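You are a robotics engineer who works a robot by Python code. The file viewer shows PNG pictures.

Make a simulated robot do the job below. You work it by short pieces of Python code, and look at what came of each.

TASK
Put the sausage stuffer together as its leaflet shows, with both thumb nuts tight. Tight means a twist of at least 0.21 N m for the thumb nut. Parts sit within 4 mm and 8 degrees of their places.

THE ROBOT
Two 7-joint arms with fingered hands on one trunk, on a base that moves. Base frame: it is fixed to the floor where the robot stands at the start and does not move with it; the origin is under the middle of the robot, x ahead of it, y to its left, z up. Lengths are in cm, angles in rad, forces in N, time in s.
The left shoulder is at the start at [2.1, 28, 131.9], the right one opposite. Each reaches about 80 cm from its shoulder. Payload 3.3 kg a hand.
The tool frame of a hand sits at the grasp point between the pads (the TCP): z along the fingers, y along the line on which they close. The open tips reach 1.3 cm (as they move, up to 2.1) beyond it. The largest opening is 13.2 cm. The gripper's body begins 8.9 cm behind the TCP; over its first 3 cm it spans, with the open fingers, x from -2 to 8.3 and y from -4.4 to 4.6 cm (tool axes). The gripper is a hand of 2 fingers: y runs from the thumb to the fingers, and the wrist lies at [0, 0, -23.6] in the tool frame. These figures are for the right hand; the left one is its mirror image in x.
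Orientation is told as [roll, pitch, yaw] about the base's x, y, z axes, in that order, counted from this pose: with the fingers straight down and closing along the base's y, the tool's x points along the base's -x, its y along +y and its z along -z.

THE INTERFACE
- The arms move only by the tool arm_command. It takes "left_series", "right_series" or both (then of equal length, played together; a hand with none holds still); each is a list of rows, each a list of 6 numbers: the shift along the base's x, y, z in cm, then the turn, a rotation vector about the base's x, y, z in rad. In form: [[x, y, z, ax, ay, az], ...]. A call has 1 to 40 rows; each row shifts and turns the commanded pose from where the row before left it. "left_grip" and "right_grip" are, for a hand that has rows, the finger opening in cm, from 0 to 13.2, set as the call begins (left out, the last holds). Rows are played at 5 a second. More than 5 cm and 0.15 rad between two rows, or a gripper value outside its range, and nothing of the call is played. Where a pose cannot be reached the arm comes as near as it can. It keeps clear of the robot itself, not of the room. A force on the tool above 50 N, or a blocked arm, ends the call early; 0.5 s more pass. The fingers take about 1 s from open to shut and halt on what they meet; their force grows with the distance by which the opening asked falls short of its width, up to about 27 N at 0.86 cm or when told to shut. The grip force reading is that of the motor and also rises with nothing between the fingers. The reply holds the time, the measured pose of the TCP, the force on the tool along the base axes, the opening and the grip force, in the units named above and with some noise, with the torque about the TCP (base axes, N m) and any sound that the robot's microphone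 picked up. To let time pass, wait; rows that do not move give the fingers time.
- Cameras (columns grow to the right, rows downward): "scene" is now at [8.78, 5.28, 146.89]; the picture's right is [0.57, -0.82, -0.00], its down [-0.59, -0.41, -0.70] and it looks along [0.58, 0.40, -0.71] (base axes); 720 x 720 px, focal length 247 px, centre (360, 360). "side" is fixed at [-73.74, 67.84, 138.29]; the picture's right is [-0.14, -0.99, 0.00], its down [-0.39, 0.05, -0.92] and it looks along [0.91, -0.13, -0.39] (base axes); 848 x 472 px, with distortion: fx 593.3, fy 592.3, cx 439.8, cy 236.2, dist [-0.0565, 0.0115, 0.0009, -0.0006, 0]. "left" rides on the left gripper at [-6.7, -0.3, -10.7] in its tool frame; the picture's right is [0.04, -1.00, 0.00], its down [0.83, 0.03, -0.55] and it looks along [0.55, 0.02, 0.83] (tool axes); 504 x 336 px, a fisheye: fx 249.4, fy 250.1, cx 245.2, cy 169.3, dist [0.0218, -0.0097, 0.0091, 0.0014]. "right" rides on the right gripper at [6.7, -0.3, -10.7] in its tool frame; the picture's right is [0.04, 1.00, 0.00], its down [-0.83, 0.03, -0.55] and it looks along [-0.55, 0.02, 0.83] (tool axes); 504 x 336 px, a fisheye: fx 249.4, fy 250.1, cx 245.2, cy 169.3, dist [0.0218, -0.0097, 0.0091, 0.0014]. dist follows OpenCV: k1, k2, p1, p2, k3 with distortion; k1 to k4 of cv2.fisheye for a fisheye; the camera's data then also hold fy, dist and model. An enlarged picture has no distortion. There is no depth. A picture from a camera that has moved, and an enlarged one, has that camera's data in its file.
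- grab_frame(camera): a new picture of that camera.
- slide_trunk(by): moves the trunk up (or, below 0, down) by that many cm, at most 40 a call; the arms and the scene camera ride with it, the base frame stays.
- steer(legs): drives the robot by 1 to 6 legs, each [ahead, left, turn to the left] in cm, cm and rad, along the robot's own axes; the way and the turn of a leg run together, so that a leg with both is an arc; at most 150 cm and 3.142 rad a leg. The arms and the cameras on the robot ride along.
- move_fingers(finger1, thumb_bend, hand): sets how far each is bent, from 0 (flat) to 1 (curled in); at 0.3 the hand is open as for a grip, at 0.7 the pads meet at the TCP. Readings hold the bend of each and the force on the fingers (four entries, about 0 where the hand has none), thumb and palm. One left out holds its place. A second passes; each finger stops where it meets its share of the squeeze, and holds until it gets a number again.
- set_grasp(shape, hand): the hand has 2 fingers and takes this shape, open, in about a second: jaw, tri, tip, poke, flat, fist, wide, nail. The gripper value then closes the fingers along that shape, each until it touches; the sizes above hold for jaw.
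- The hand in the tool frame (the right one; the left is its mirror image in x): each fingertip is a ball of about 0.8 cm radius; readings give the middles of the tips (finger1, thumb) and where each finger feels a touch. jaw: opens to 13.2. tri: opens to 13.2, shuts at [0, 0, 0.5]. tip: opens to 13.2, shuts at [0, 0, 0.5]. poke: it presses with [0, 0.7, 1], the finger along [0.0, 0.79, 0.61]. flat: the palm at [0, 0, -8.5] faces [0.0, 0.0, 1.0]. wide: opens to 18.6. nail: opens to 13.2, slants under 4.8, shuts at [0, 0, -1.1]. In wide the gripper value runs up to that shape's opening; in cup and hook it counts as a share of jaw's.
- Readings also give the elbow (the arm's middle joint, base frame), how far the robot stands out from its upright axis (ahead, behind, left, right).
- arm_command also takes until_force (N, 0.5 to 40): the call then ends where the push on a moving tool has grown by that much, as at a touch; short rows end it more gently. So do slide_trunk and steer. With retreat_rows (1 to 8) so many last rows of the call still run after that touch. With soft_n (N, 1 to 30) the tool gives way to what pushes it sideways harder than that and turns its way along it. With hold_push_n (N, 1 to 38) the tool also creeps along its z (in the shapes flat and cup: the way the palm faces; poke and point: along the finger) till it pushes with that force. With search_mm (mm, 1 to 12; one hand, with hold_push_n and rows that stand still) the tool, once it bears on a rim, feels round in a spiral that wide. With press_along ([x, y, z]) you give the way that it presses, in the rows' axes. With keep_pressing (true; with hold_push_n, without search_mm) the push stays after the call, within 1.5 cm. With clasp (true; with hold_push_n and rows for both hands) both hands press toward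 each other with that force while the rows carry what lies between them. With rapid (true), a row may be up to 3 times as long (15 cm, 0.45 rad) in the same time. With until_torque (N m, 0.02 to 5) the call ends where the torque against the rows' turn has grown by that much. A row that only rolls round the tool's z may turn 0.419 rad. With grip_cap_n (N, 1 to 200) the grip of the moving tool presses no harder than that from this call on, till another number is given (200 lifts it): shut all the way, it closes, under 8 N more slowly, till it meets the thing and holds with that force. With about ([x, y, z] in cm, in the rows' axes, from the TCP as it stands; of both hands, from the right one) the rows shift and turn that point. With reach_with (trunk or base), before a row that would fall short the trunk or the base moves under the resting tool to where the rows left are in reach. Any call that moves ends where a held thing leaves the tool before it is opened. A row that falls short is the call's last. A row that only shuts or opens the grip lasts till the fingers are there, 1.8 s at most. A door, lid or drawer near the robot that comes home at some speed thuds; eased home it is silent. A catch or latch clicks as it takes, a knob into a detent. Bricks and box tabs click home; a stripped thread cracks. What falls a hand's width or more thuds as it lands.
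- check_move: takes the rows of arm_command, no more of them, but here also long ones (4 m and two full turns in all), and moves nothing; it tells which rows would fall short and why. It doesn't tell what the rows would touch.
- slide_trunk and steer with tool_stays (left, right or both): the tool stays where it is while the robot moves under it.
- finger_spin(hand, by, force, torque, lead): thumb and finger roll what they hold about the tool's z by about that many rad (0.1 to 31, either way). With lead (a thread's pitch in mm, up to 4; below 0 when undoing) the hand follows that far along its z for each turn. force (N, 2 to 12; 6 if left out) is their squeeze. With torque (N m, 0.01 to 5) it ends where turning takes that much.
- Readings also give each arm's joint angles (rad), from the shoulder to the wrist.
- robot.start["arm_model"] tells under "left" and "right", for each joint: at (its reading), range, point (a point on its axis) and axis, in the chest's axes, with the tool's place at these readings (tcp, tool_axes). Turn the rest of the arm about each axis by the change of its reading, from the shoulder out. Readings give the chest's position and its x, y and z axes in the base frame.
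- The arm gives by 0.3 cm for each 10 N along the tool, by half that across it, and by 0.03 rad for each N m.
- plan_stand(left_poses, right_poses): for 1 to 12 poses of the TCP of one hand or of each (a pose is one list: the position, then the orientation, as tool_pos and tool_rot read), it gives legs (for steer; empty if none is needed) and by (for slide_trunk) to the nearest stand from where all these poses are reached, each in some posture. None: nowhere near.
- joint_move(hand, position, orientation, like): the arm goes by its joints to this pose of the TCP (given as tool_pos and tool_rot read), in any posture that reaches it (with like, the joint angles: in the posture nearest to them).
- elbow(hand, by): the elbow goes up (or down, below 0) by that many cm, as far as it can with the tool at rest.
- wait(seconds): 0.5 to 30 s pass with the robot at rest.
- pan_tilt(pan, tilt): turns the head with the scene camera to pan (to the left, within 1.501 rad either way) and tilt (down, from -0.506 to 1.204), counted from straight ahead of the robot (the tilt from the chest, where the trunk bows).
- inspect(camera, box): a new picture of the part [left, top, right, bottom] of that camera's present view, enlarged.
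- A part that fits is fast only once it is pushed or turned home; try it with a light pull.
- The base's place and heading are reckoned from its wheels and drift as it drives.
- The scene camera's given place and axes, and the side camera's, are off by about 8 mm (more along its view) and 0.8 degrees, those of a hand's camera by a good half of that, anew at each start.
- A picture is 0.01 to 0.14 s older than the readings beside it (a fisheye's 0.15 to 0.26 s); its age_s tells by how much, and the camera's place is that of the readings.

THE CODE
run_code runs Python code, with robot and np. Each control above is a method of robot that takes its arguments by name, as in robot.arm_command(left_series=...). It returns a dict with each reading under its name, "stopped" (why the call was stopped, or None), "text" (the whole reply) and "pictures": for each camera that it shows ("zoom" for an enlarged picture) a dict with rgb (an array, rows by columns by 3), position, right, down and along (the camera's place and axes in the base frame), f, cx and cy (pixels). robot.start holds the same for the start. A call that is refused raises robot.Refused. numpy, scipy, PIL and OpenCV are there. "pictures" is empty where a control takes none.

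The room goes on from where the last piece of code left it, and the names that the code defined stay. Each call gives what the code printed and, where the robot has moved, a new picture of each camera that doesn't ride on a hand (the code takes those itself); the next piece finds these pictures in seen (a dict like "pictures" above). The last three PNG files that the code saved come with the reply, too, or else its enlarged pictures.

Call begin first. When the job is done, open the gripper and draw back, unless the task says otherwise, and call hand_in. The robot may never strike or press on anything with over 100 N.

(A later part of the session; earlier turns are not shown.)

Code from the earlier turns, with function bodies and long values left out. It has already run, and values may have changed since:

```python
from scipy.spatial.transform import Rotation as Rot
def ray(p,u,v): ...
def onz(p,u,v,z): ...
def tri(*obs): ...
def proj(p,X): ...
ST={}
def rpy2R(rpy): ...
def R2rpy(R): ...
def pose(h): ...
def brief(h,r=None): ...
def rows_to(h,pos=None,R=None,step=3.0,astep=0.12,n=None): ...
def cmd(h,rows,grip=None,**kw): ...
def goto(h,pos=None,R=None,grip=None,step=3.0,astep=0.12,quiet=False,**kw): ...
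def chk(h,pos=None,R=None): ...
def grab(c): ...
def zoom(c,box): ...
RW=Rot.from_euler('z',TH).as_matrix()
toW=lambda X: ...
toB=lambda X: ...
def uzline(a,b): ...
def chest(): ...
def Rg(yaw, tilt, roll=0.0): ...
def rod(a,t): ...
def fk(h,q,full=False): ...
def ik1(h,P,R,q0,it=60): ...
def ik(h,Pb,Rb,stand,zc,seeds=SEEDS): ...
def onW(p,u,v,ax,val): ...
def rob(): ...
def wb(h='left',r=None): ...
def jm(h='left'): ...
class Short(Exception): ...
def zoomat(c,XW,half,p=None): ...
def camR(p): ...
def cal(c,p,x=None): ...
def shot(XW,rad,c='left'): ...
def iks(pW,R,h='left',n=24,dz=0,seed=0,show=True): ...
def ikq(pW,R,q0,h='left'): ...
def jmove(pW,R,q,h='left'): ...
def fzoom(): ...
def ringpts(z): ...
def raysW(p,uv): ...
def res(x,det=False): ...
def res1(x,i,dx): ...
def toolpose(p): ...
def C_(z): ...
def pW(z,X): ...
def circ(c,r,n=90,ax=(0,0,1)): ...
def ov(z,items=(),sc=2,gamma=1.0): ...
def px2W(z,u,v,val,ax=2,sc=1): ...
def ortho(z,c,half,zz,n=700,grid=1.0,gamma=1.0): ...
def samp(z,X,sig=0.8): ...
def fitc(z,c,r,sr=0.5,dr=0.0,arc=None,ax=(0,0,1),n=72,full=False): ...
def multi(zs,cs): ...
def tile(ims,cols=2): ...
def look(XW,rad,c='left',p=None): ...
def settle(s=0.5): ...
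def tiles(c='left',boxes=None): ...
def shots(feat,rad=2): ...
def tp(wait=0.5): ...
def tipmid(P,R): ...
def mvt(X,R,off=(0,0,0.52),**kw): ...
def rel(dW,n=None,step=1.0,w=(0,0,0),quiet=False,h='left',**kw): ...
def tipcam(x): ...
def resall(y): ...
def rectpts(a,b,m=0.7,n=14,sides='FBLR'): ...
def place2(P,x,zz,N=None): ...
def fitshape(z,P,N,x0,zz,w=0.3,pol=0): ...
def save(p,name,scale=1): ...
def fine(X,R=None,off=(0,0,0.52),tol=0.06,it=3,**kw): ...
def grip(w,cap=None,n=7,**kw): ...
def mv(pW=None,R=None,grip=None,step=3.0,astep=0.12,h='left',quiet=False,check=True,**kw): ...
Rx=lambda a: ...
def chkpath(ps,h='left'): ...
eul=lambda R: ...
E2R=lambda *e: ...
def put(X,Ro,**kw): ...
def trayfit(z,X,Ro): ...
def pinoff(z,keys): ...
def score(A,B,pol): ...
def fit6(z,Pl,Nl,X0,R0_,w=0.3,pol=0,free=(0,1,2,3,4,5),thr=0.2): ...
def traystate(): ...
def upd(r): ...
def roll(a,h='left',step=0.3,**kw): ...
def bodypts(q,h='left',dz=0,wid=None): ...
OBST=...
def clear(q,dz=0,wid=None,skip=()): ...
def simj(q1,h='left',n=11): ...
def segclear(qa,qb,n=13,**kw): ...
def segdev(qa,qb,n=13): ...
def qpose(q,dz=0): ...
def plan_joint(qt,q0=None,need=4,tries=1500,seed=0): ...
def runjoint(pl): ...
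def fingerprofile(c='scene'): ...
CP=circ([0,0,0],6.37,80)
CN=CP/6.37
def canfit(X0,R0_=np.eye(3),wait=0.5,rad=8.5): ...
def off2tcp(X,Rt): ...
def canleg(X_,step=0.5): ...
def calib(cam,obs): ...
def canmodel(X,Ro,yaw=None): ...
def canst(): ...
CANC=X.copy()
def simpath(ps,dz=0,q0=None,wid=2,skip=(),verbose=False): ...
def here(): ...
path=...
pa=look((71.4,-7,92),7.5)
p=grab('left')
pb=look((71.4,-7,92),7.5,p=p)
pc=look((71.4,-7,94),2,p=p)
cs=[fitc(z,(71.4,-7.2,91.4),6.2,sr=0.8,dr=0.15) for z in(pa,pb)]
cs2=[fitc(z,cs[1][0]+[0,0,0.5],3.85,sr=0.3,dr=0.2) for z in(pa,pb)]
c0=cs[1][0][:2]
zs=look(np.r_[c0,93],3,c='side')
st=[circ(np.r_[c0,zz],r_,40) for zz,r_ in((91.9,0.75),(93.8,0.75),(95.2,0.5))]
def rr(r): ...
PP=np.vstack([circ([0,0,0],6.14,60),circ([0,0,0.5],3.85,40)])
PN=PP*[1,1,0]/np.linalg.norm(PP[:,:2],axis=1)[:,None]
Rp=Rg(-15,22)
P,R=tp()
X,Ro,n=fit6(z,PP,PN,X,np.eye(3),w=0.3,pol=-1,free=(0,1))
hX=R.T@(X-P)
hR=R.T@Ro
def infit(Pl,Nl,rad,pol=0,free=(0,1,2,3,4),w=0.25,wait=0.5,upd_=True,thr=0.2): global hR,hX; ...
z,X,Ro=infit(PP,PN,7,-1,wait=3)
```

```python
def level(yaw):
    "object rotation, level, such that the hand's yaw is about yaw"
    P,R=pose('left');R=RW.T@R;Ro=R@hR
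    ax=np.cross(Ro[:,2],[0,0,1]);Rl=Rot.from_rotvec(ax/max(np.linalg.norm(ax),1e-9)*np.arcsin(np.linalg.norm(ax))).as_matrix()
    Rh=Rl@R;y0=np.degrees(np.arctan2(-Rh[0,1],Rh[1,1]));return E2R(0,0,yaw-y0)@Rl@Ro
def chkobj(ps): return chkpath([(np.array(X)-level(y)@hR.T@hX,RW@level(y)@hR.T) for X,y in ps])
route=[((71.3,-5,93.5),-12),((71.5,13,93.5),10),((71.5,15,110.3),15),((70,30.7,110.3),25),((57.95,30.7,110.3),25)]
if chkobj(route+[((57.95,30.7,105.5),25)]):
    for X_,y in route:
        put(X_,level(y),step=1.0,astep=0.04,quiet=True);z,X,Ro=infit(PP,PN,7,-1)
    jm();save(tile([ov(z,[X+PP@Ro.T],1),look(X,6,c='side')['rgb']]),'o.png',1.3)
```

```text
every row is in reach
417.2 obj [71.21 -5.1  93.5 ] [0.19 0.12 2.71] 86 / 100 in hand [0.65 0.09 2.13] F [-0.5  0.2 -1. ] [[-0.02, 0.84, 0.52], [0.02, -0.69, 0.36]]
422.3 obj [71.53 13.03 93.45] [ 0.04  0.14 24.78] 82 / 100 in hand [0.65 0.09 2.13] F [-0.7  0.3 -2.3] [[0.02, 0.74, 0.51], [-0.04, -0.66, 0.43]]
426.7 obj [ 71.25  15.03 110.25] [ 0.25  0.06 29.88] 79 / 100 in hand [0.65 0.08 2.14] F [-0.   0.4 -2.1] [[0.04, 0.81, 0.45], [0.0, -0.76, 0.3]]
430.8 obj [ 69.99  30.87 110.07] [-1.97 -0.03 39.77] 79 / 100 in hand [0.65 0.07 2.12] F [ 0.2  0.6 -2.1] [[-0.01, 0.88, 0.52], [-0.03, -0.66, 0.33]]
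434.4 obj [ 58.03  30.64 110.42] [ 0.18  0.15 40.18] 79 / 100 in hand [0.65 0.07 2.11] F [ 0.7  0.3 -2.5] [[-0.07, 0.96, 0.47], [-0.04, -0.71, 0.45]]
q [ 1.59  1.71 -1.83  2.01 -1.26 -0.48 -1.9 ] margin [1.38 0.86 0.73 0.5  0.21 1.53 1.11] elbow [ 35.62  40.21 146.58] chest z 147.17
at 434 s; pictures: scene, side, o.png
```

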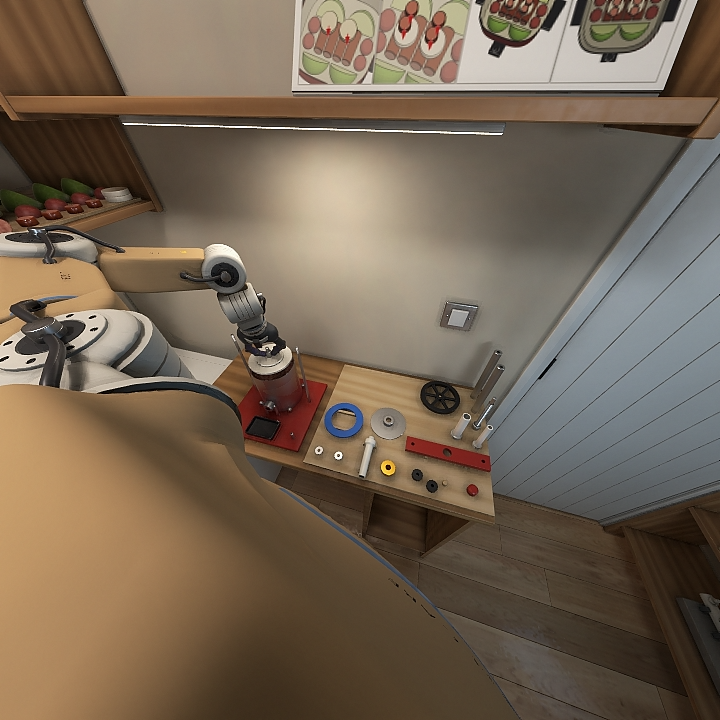

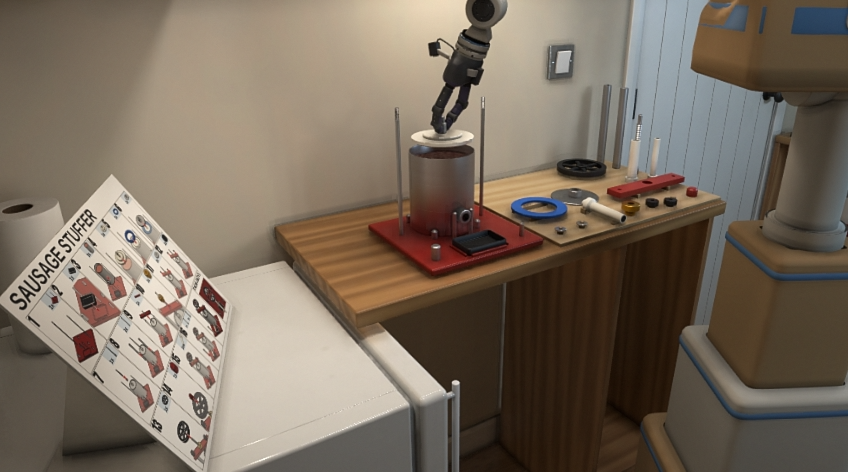

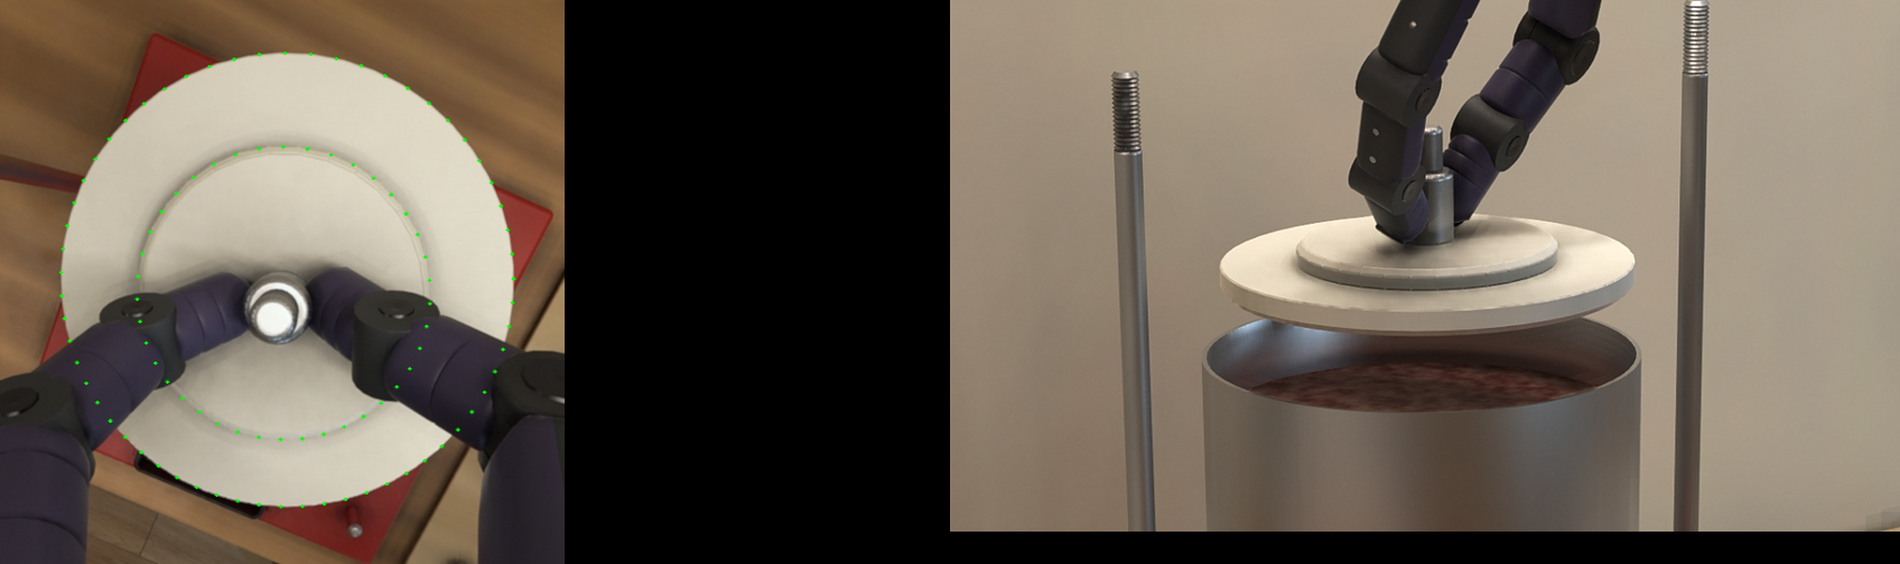

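```python
rel((0.0,0.1,-1.5),step=0.25,until_force=1.5,quiet=True);z,X,Ro=infit(PP,PN,7.5,-1)
c_,r_,n_=fitc(z,CANC,6.55,sr=0.25);print('can',c_,n_)
zs=look(X,6,c='side')
r=rel((0,0,-3.6),step=0.2,until_force=2.0);z2,X,Ro=infit(PP,PN,7.5,-1)
c2,r_,n_=fitc(z2,CANC,6.37,sr=0.25);print('can',c2,n_)
save(tile([ov(z,[circ(c_,6.55)],1),zs['rgb'],ov(z2,[X+PP@Ro.T,circ(c2,6.37)],1),look(X,6,c='side')['rgb']]),'o.png')
```

```text
436.7 obj [ 57.91  30.65 108.93] [ 0.36  0.15 40.15] 69 / 100 in hand [0.66 0.06 2.14] F [ 0.2 -0.4 -1.7] [[0.02, 0.88, 0.55], [-0.04, -0.65, 0.4]]
can [ 58.05  30.83 107.79] 33
t 438.5 W [ 57.78  30.51 110.3 ] roll,tilt,yaw [ 1.66 22.17 24.75] F [ 0.1  0.8 -0.2] M [ 0.   -0.02 -0.02] w 1.26 gf 12.1 stop: stopped in row 6 (left hand): the force on the tool changed by as much as was asked; the commanded pose now lies on the row's line, as far along as the tool got
439.0 obj [ 57.82  30.6  107.99] [ 0.06  2.89 40.19] 76 / 100 in hand [0.71 0.03 2.1 ] F [ 0.6  2.1 -0.3] [[-0.04, 0.9, 0.58], [0.07, -0.73, 0.48]]
can [ 57.98  30.74 107.79] 33
at 439 s; pictures: scene, side, o.png
```

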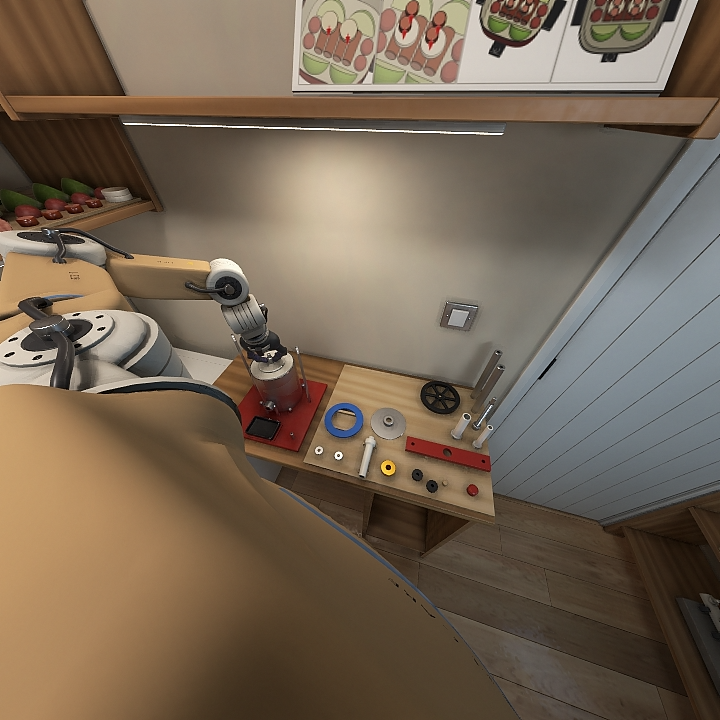

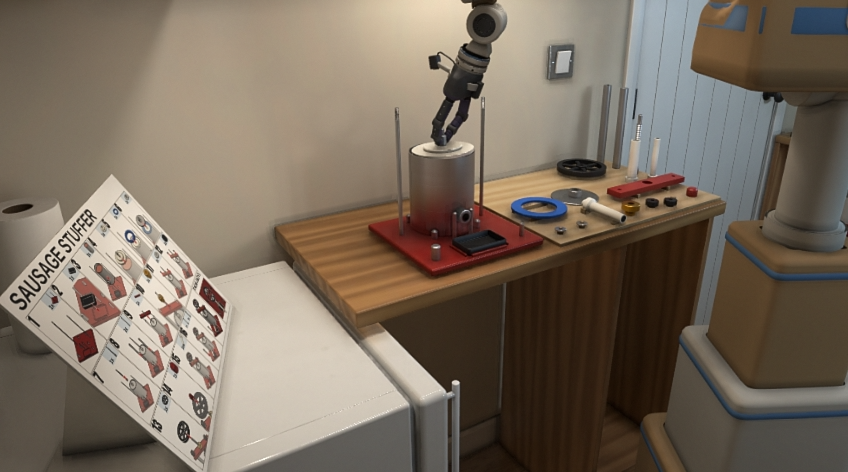

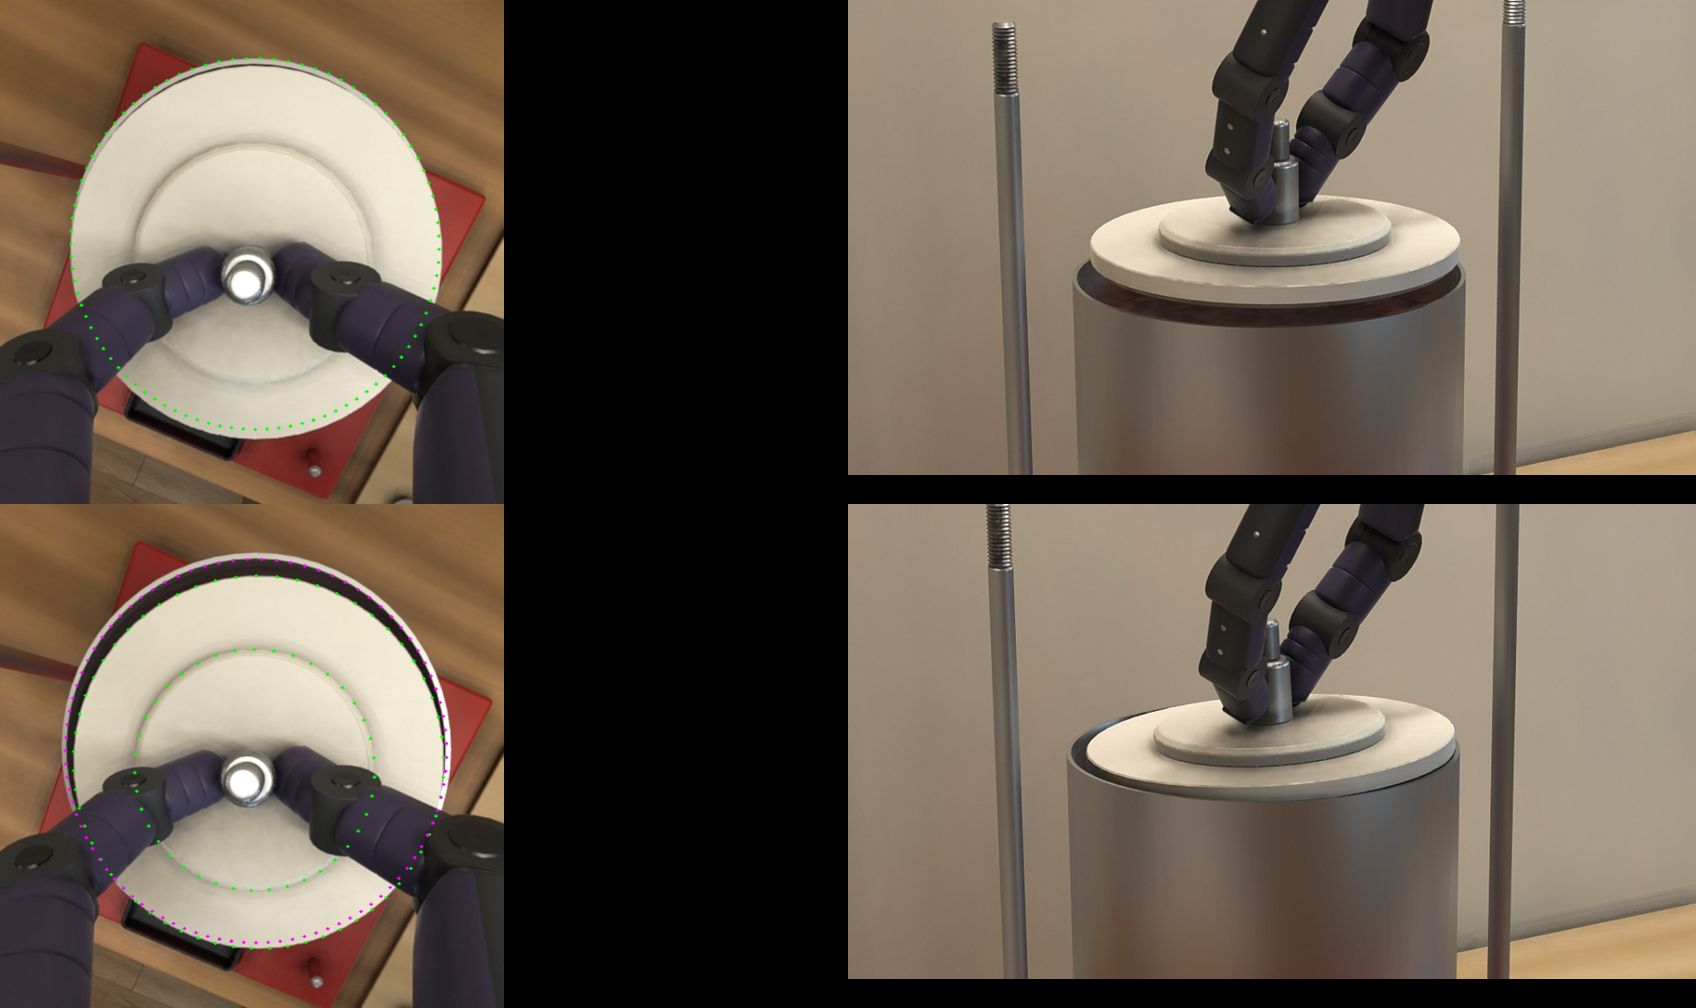

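```python
rel((0.2,0.17,0.1),quiet=True);z2,X,Ro=infit(PP,PN,7.5,-1)
c2,r_,n_=fitc(z2,CANC,6.37,sr=0.25);print('can',c2,n_)
d=np.clip(c2-X,-0.15,0.15)*[1,1,0]
rel(d+[0,0,-0.5],step=0.15,until_force=2.0);z2,X,Ro=infit(PP,PN,7.5,-1)
c2,r_,n_=fitc(z2,CANC,6.37,sr=0.25);print('can',c2,n_)
r=rel((0,0,-2.8),step=0.2,until_force=2.5);z2,X,Ro=infit(PP,PN,7.5,-1)
c2,r_,n_=fitc(z2,CANC,6.37,sr=0.25);print('can',c2,n_)
save(tile([ov(z2,[X+PP@Ro.T,circ(c2,6.37)],1),look(X,6,c='side')['rgb']]),'o.png')
```

```text
440.0 obj [ 58.1   30.89 108.42] [-0.86  4.87 40.2 ] 52 / 100 in hand [0.51 0.13 2.03] F [-0.4 -0.7 -1.8] [[0.06, 0.82, 0.5], [0.0, -0.65, 0.41]]
can [ 57.98  30.73 107.79] 45
t 441.2 W [ 57.84  30.56 110.  ] roll,tilt,yaw [ 1.66 22.17 24.75] F [ 0.1  0.1 -1.6] M [ 0.01 -0.01  0.01] w 1.22 gf 12.3 stop: None
441.7 obj [ 57.94  30.61 107.74] [ 0.75 -0.2  40.19] 79 / 100 in hand [0.67 0.01 2.15] F [-0.3  0.3 -1.2] [[0.03, 0.81, 0.58], [0.01, -0.66, 0.42]]
can [ 57.96  30.78 107.79] 41
t 443.9 W [ 57.74  30.63 108.79] roll,tilt,yaw [ 1.66 22.17 24.75] F [-0.5 -0.3 -0.2] M [-0.04 -0.02  0.  ] w 1.23 gf 12.5 stop: stopped in row 8 (left hand): the force on the tool changed by as much as was asked; the commanded pose now lies on the row's line, as far along as the tool got
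444.4 obj [ 57.96  30.51 106.42] [ 3.   -2.56 40.06] 58 / 100 in hand [ 0.73 -0.13  2.15] F [0.  1.  0.6] [[-0.07, 0.79, 0.5], [0.01, -0.79, 0.55]]
can [ 58.01  30.79 107.79] 62
at 444 s; pictures: scene, side, o.png
```

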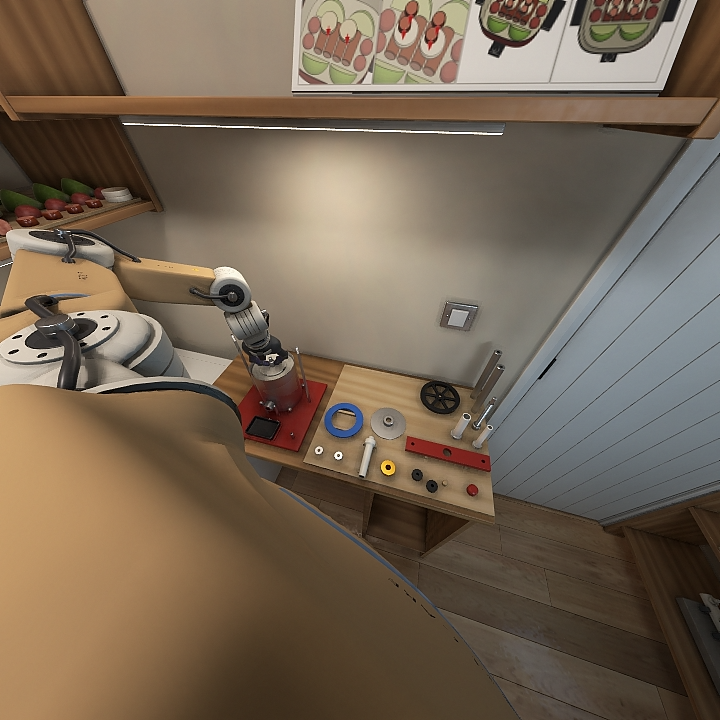

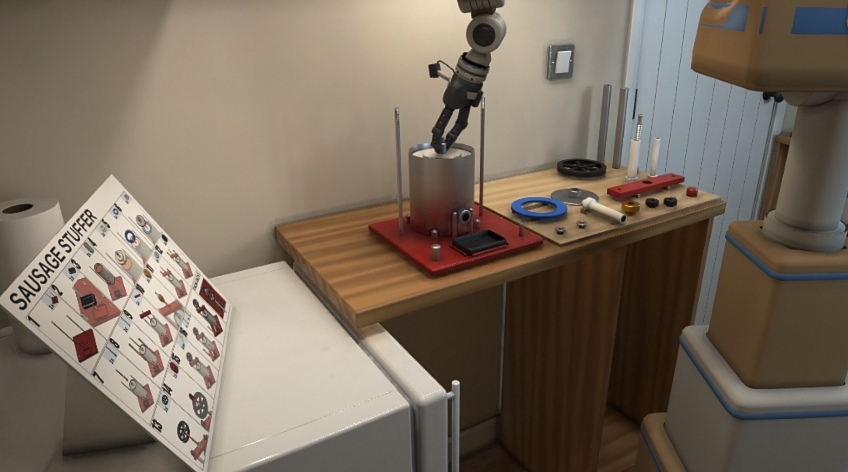

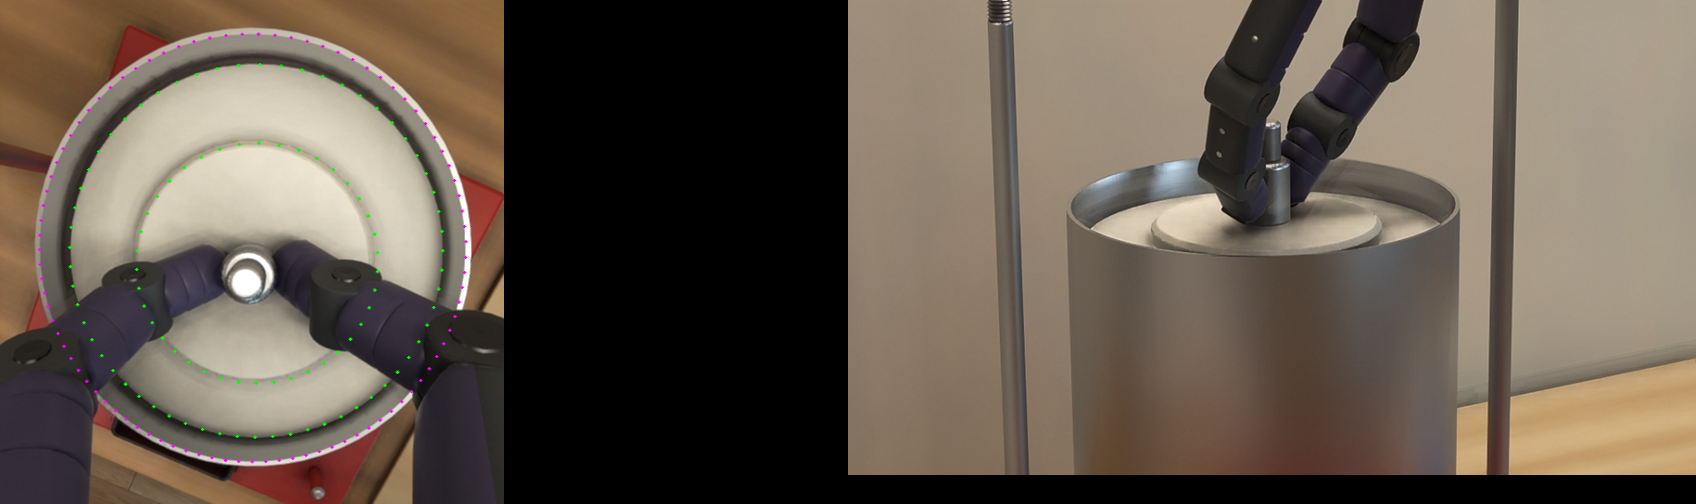

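```python
rel((0.03,0.17,0.2),quiet=True);settle();r=rel((0,0,-0.6),step=0.1,until_force=2.5)
grip(3,n=6);rel((0,0,3.5),step=0.7);grip(9,n=4)
P,R=tp();z=look((58,30.75,106.6),7.5);X,Ro,n=fit6(z,PP,PN,(57.97,30.7,106.5),np.eye(3),w=0.25,pol=-1,free=(0,1,2,3,4));Xc,Rc_,nc=fit6(z,CP,CN,CANC,np.eye(3),w=0.2,pol=1,free=(0,1,2));print(X,eul(Ro),n,'can',Xc,nc)
save(tile([ov(z,[X+PP@Ro.T,Xc+CP],1),look(X,6,c='side')['rgb']]),'o.png')
```

```text
t 447.0 W [ 57.9   30.75 108.71] roll,tilt,yaw [ 1.66 22.17 24.75] F [-0.4  1.   0.2] M [-0.    0.02  0.01] w 1.23 gf 12.5 stop: stopped in row 5 (left hand): the force on the tool changed by as much as was asked; the commanded pose now lies on the row's line, as far along as the tool got
t 449.0 W [ 57.9   30.76 108.75] roll,tilt,yaw [ 1.6  22.35 24.69] F [-0.5 -0.9  1.5] M [-0.07 -0.03  0.01] w 2.96 gf 0.0 stop: None
  fingers [0.0, 0.0, 0.0, 0.0, 1.0, 0.1] [[0.02, 2.38, 0.45], [0.09, -2.41, 0.52]]
t 450.5 W [ 57.81  30.65 112.15] roll,tilt,yaw [ 1.66 22.06 24.69] F [-1.   0.5 -0.4] M [-0.03 -0.03 -0.04] w 2.83 gf 0.1 stop: None
t 456.2 W [ 57.83  30.67 112.14] roll,tilt,yaw [ 1.66 22.06 24.69] F [ 0.2 -0.4 -0.1] M [-0.01 -0.02  0.  ] w 8.62 gf 0.1 stop: None
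  fingers [0.1, 0.0, 0.0, 0.0, 0.0, 0.0] [[0.01, 5.31, 0.44], [0.0, -5.37, 0.42]]
[ 58.21  30.78 106.38] [ 1.07  4.74 -0.09] 73 can [ 58.01  30.77 107.82] 74
at 457 s; pictures: scene, side, o.png
```

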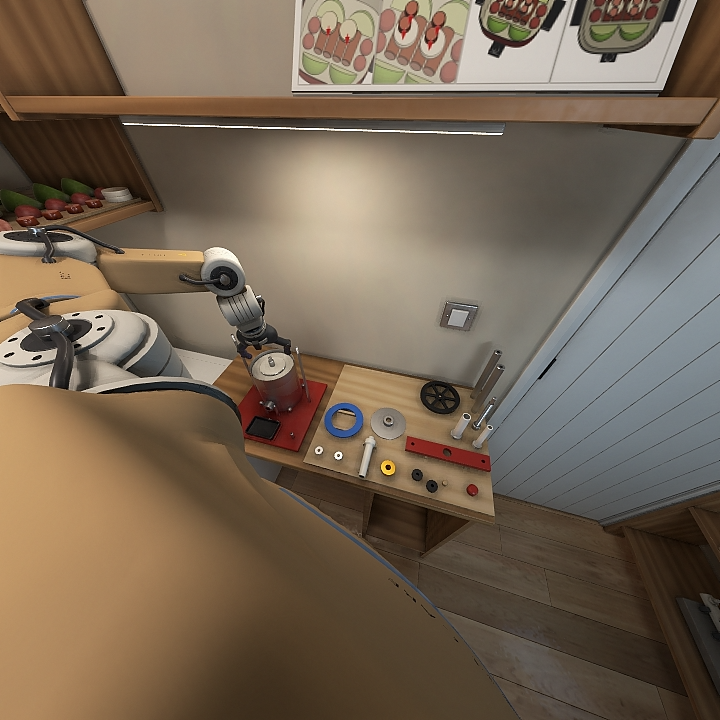

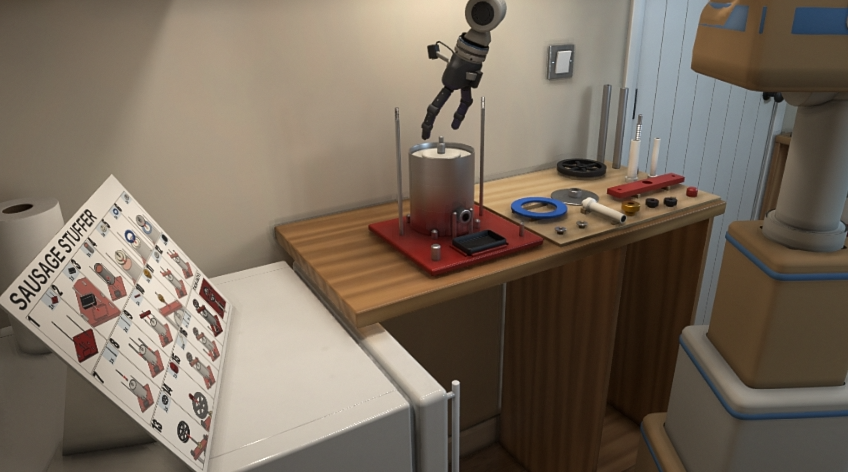

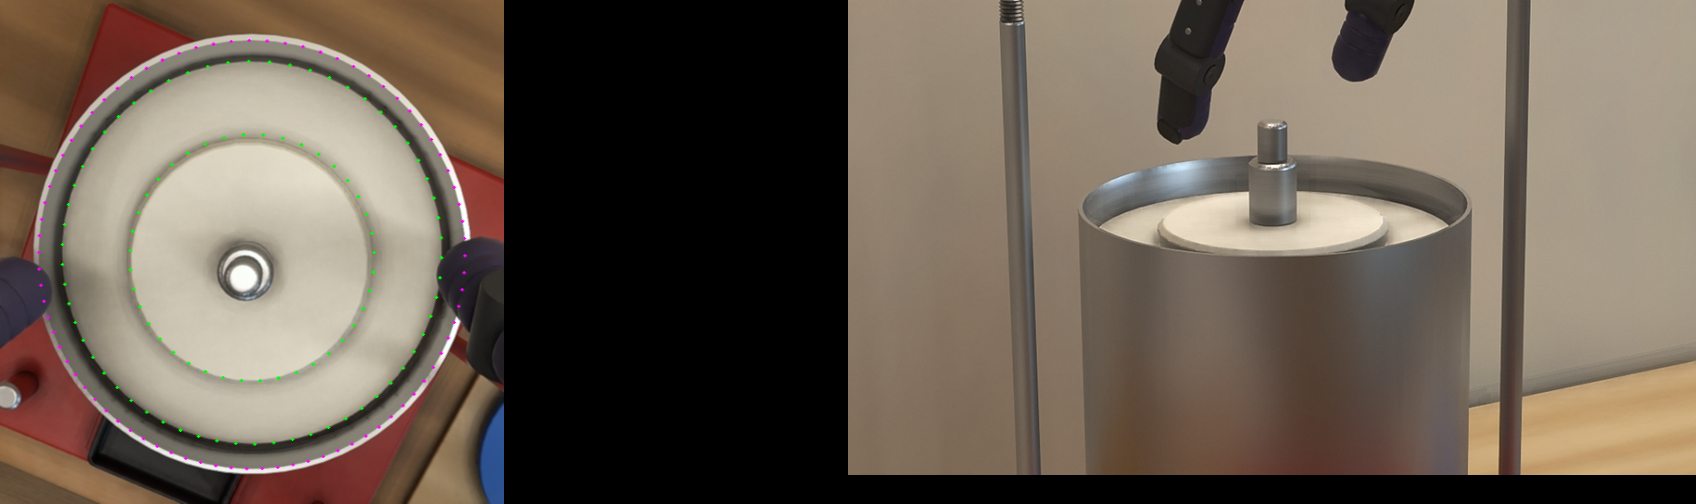

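```python
RP_=np.vstack([circ([0,0,0],6.2,60),circ([0,0,0],4.0,40)]);RN_=np.vstack([circ([0,0,0],1,60),-circ([0,0,0],1,40)])
BLUE=(1,0,-1)
path=[((70,30.7,113),Rg(25,22)),((70,12,110),Rg(10,20)),((56,7.65,100),Rg(0,15)),((54,7.65,92.4),Rg(0,15))]
if chkpath(path):
    mv(*path[0],quiet=True);mv(*path[1],quiet=True);mv(*path[2],grip=13.2);jm()
    mvt((54.1,7.65,96),Rg(0,15));P,R=tp();z=look((54.1,7.65,92.2),7.5)
    X,Ro,n=fit6(z,RP_,RN_,(54.1,7.65,92.2),np.eye(3),w=0.4,pol=BLUE,free=(0,1,2,3,4));print(X,eul(Ro),n)
    save(tile([ov(z,[X+RP_@Ro.T],1),look(X,6,c='side')['rgb']]),'o.png')
```

```text
every row is in reach
t 461.9 W [ 55.79   7.56 100.02] roll,tilt,yaw [-0.   14.9  -0.11] F [-0.   0.4  0.2] M [0.02 0.01 0.03] w 13.04 gf 0.1 stop: None
q [ 1.22  1.   -1.87  1.82 -0.94 -0.58 -1.88] margin [1.75 1.4  0.69 0.69 0.53 1.43 1.13] elbow [ 47.5   25.31 140.6 ] chest z 147.44
t 462.8 W [53.92  7.53 96.55] roll,tilt,yaw [-0.11 14.95  0.06] F [-0.9 -0.   0.2] M [-0.02 -0.02  0.  ] w 13.04 gf 0.0 stop: None
[53.96  7.66 92.23] [-0.24 -0.65  0.  ] 75
at 463 s; pictures: scene, side, o.png
```

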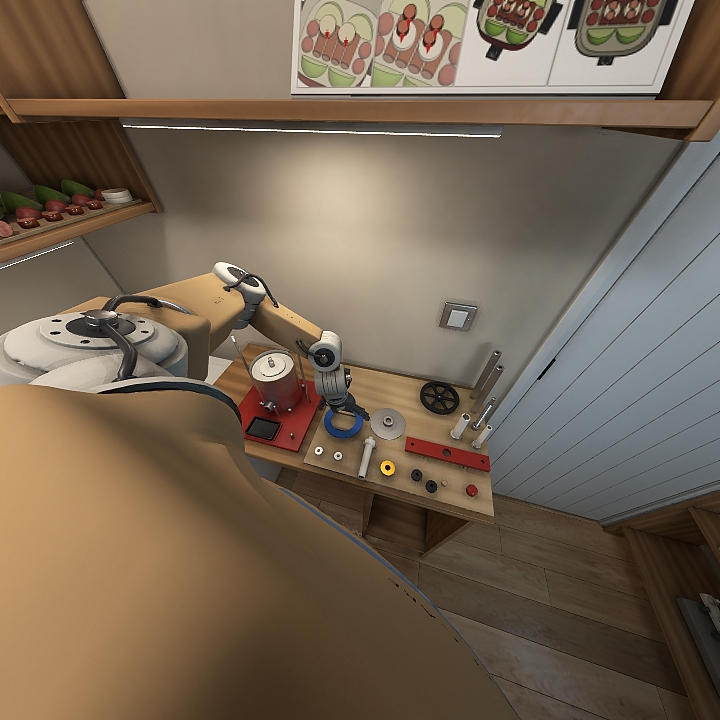

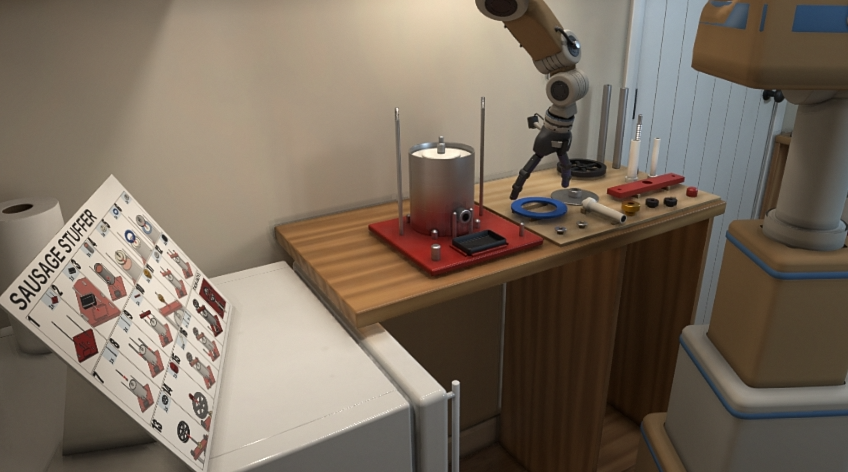

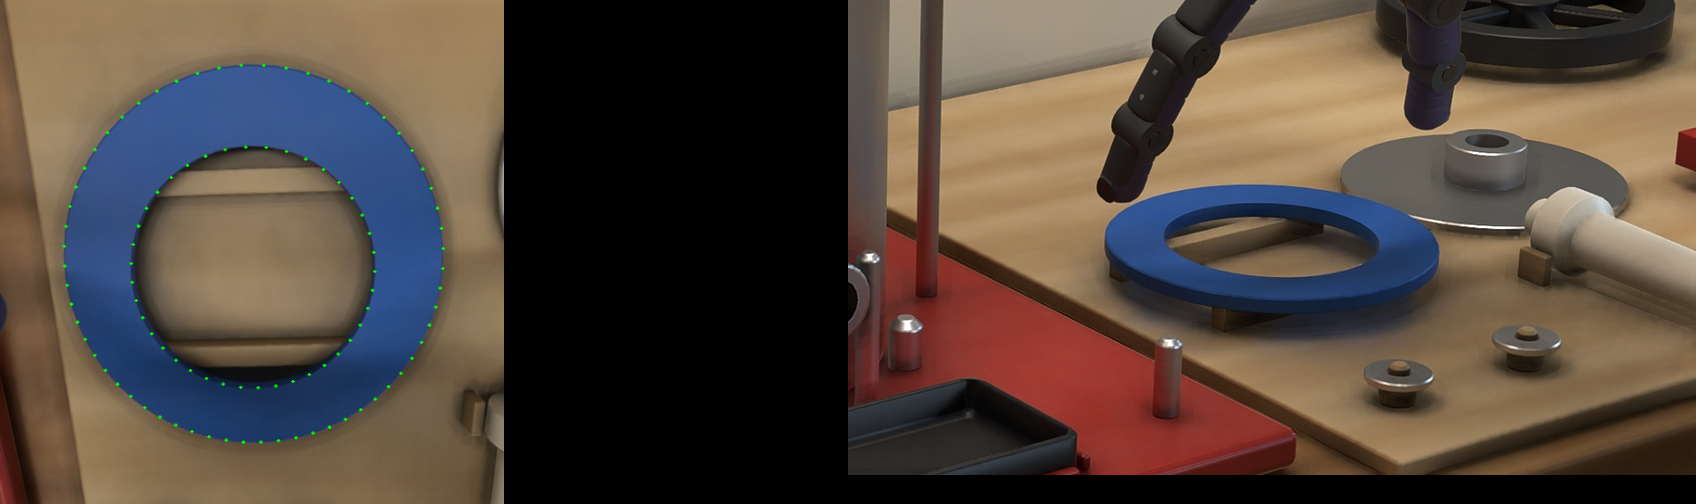

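```python
Rr_=Rg(0,15)
P,R=fine((53.96,7.66,93.3),Rr_);z=look(X,7.5);X,Ro,n=fit6(z,RP_,RN_,X,np.eye(3),w=0.3,pol=BLUE,free=(0,1,2));print(X,n,P+R@[0,0,0.52])
rel(np.r_[X[:2],91.75]-(P+R@[0,0,0.52]),step=0.2,until_force=1.5)
P,R=tp();z=look(X,7.5);X,Ro,n=fit6(z,RP_,RN_,X,np.eye(3),w=0.3,pol=BLUE,free=(0,1,2));print(X,n,P+R@[0,0,0.52],ST['left_finger forces'])
grip(10,8,n=9);print(ST.get('left_touch'))
P,R=tp();hX=R.T@(X-P);hR=R.T@Ro
z,X,Ro=infit(RP_,RN_,7.5,BLUE)
rel((0,0,0.8),step=0.2)
z,X,Ro=infit(RP_,RN_,7.5,BLUE);z,X,Ro=infit(RP_,RN_,7.5,BLUE,wait=4)
save(tile([ov(z,[X+RP_@Ro.T],1),look(X,6,c='side')['rgb']]),'o.png')
```

```text
[54.13  7.65 92.15] 77 [54.17  7.66 93.21]
t 469.9 W [53.94  7.74 92.23] roll,tilt,yaw [ 0.11 15.36 -0.  ] F [0.3 0.2 0.5] M [-0.03 -0.03  0.02] w 13.04 gf 0.0 stop: None
[54.08  7.74 92.21] 77 [54.12  7.79 91.78] [0.1, 0.0, 0.0, 0.0, 0.1, 0.0]
t 472.8 W [53.95  7.74 92.25] roll,tilt,yaw [ 0.11 15.36 -0.  ] F [ 0.2 -1.   0.1] M [ 0.   -0.02  0.01] w 12.06 gf 8.3 stop: None
  fingers [7.4, 0.0, 0.0, 0.0, 7.4, 0.0] [[-0.04, 6.68, 0.63], [0.04, -6.79, 0.53]]
[[-0.09, 6.25, 0.4], [0.11, -6.19, -0.05]]
473.9 obj [54.01  7.8  92.22] [-0.18 -0.5   0.  ] 78 / 100 in hand [-0.01  0.02  0.05] F [ 0.4 -0.4 -0.4] [[-0.09, 6.15, 0.46], [0.07, -6.22, 0.05]]
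t 474.9 W [53.98  7.88 93.07] roll,tilt,yaw [ 0.11 15.36 -0.  ] F [-0.1 -0.6 -0.3] M [-0.02  0.04 -0.02] w 12.06 gf 7.9 stop: None
475.4 obj [53.99  7.82 93.09] [ 0.03 -0.53 -0.06] 79 / 100 in hand [0.   0.02 0.04] F [ 0.   0.1 -0.2] [[-0.07, 6.23, 0.46], [0.09, -6.14, 0.06]]
479.4 obj [53.98  7.83 93.09] [-0.04 -0.45 -0.07] 79 / 100 in hand [0.   0.02 0.05] F [ 0.8  0.2 -0.2] [[-0.13, 6.17, 0.37], [0.08, -6.24, 0.0]]
at 479 s; pictures: scene, side, o.png
```

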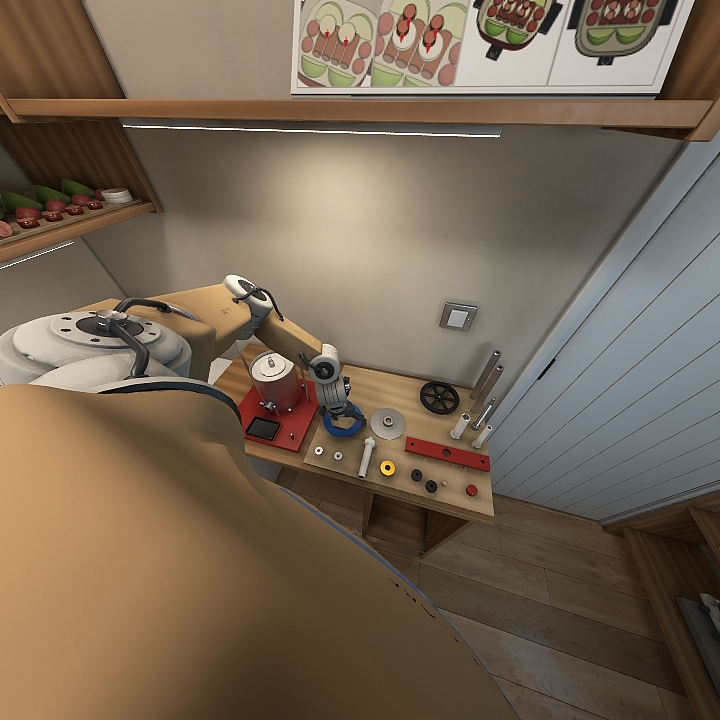

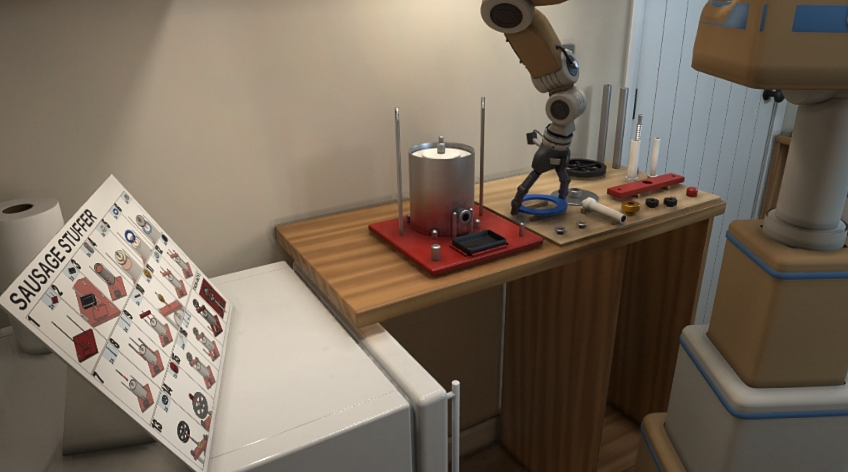

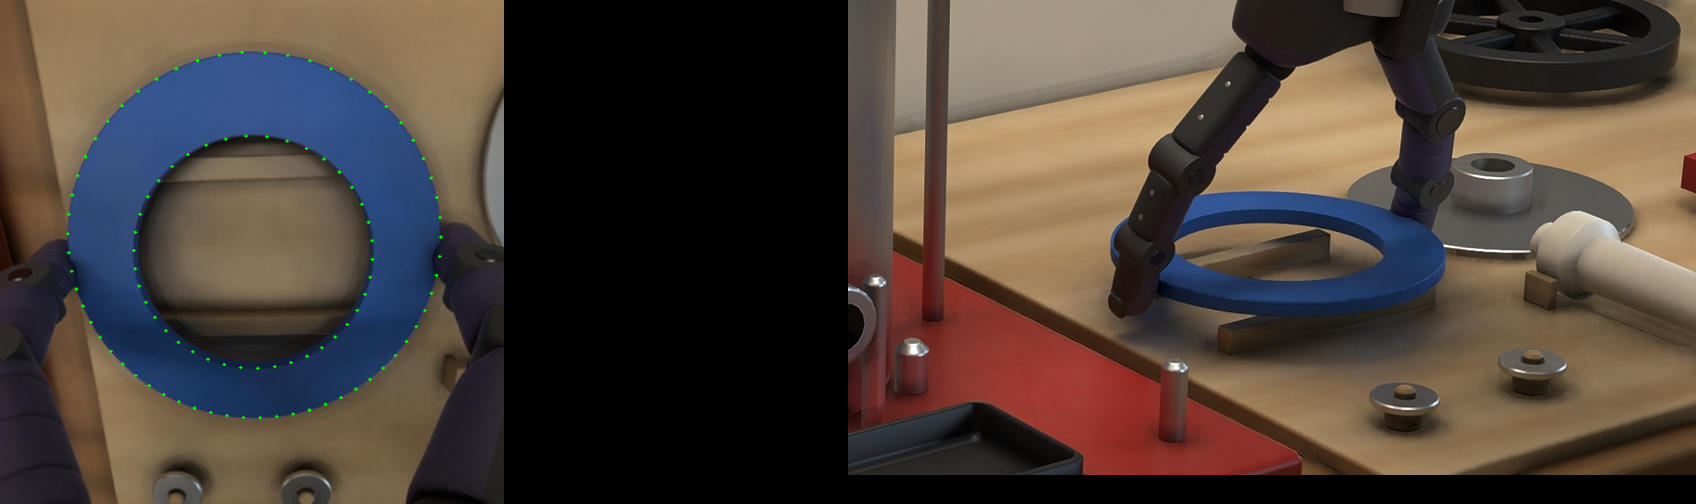

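```python
route=[((56,7.7,94.5),3),((70,10,94.5),20),((70.5,13,112.2),28),((69.5,30.75,112.2),38),((58,30.75,112.2),38)]
if chkobj(route+[((58,30.75,109),38)]):
    for X_,y in route:
        put(X_,level(y),step=0.9,astep=0.04,quiet=True);z,X,Ro=infit(RP_,RN_,7.5,BLUE)
    put((58,30.75,109.7),level(38),step=0.4,quiet=True);z,X,Ro=infit(RP_,RN_,7.5,BLUE)
    jm();save(tile([ov(z,[X+RP_@Ro.T],2),look(X,6,c='side')['rgb']]),'o.png')
```

```text
every row is in reach
480.9 obj [55.9   7.67 94.44] [0.27 0.12 3.04] 75 / 100 in hand [0.01 0.01 0.05] F [-0.1 -0.9 -0.8] [[-0.07, 6.26, 0.41], [0.06, -6.12, 0.0]]
485.8 obj [70.11 10.   94.36] [-0.08  0.33 20.22] 68 / 100 in hand [-0.01 -0.06  0.07] F [ 0.2 -0.4  0. ] [[-0.08, 6.06, 0.41], [0.13, -6.29, -0.04]]
490.9 obj [ 70.37  12.92 112.39] [ 0.17  0.44 27.91] 68 / 100 in hand [-0.02 -0.05  0.05] F [-0.5  0.1 -0.8] [[-0.17, 6.14, 0.39], [0.06, -6.3, 0.03]]
496.5 obj [ 69.53  30.66 112.05] [-0.27  0.21 38.01] 64 / 100 in hand [-0.02 -0.06  0.07] F [-0.1  0.1  0.2] [[-0.09, 6.07, 0.46], [0.05, -6.28, 0.01]]
500.1 obj [ 58.08  30.61 112.29] [ 0.48  0.08 38.15] 69 / 100 in hand [-0.04 -0.07  0.06] F [ 0.4  0.1 -0.6] [[-0.04, 6.09, 0.49], [0.04, -6.34, -0.05]]
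502.5 obj [ 58.04  30.87 109.46] [-0.49 -0.09 37.73] 74 / 100 in hand [-0.04 -0.05  0.06] F [ 0.5  0.6 -0.7] [[-0.09, 6.14, 0.53], [0.16, -6.32, 0.07]]
q [ 1.37  1.62 -1.72  1.84 -1.18 -0.36 -1.75] margin [1.6  0.94 0.85 0.67 0.29 1.65 1.26] elbow [ 37.34  38.59 146.42] chest z 146.92
at 502 s; pictures: scene, side, o.png
```

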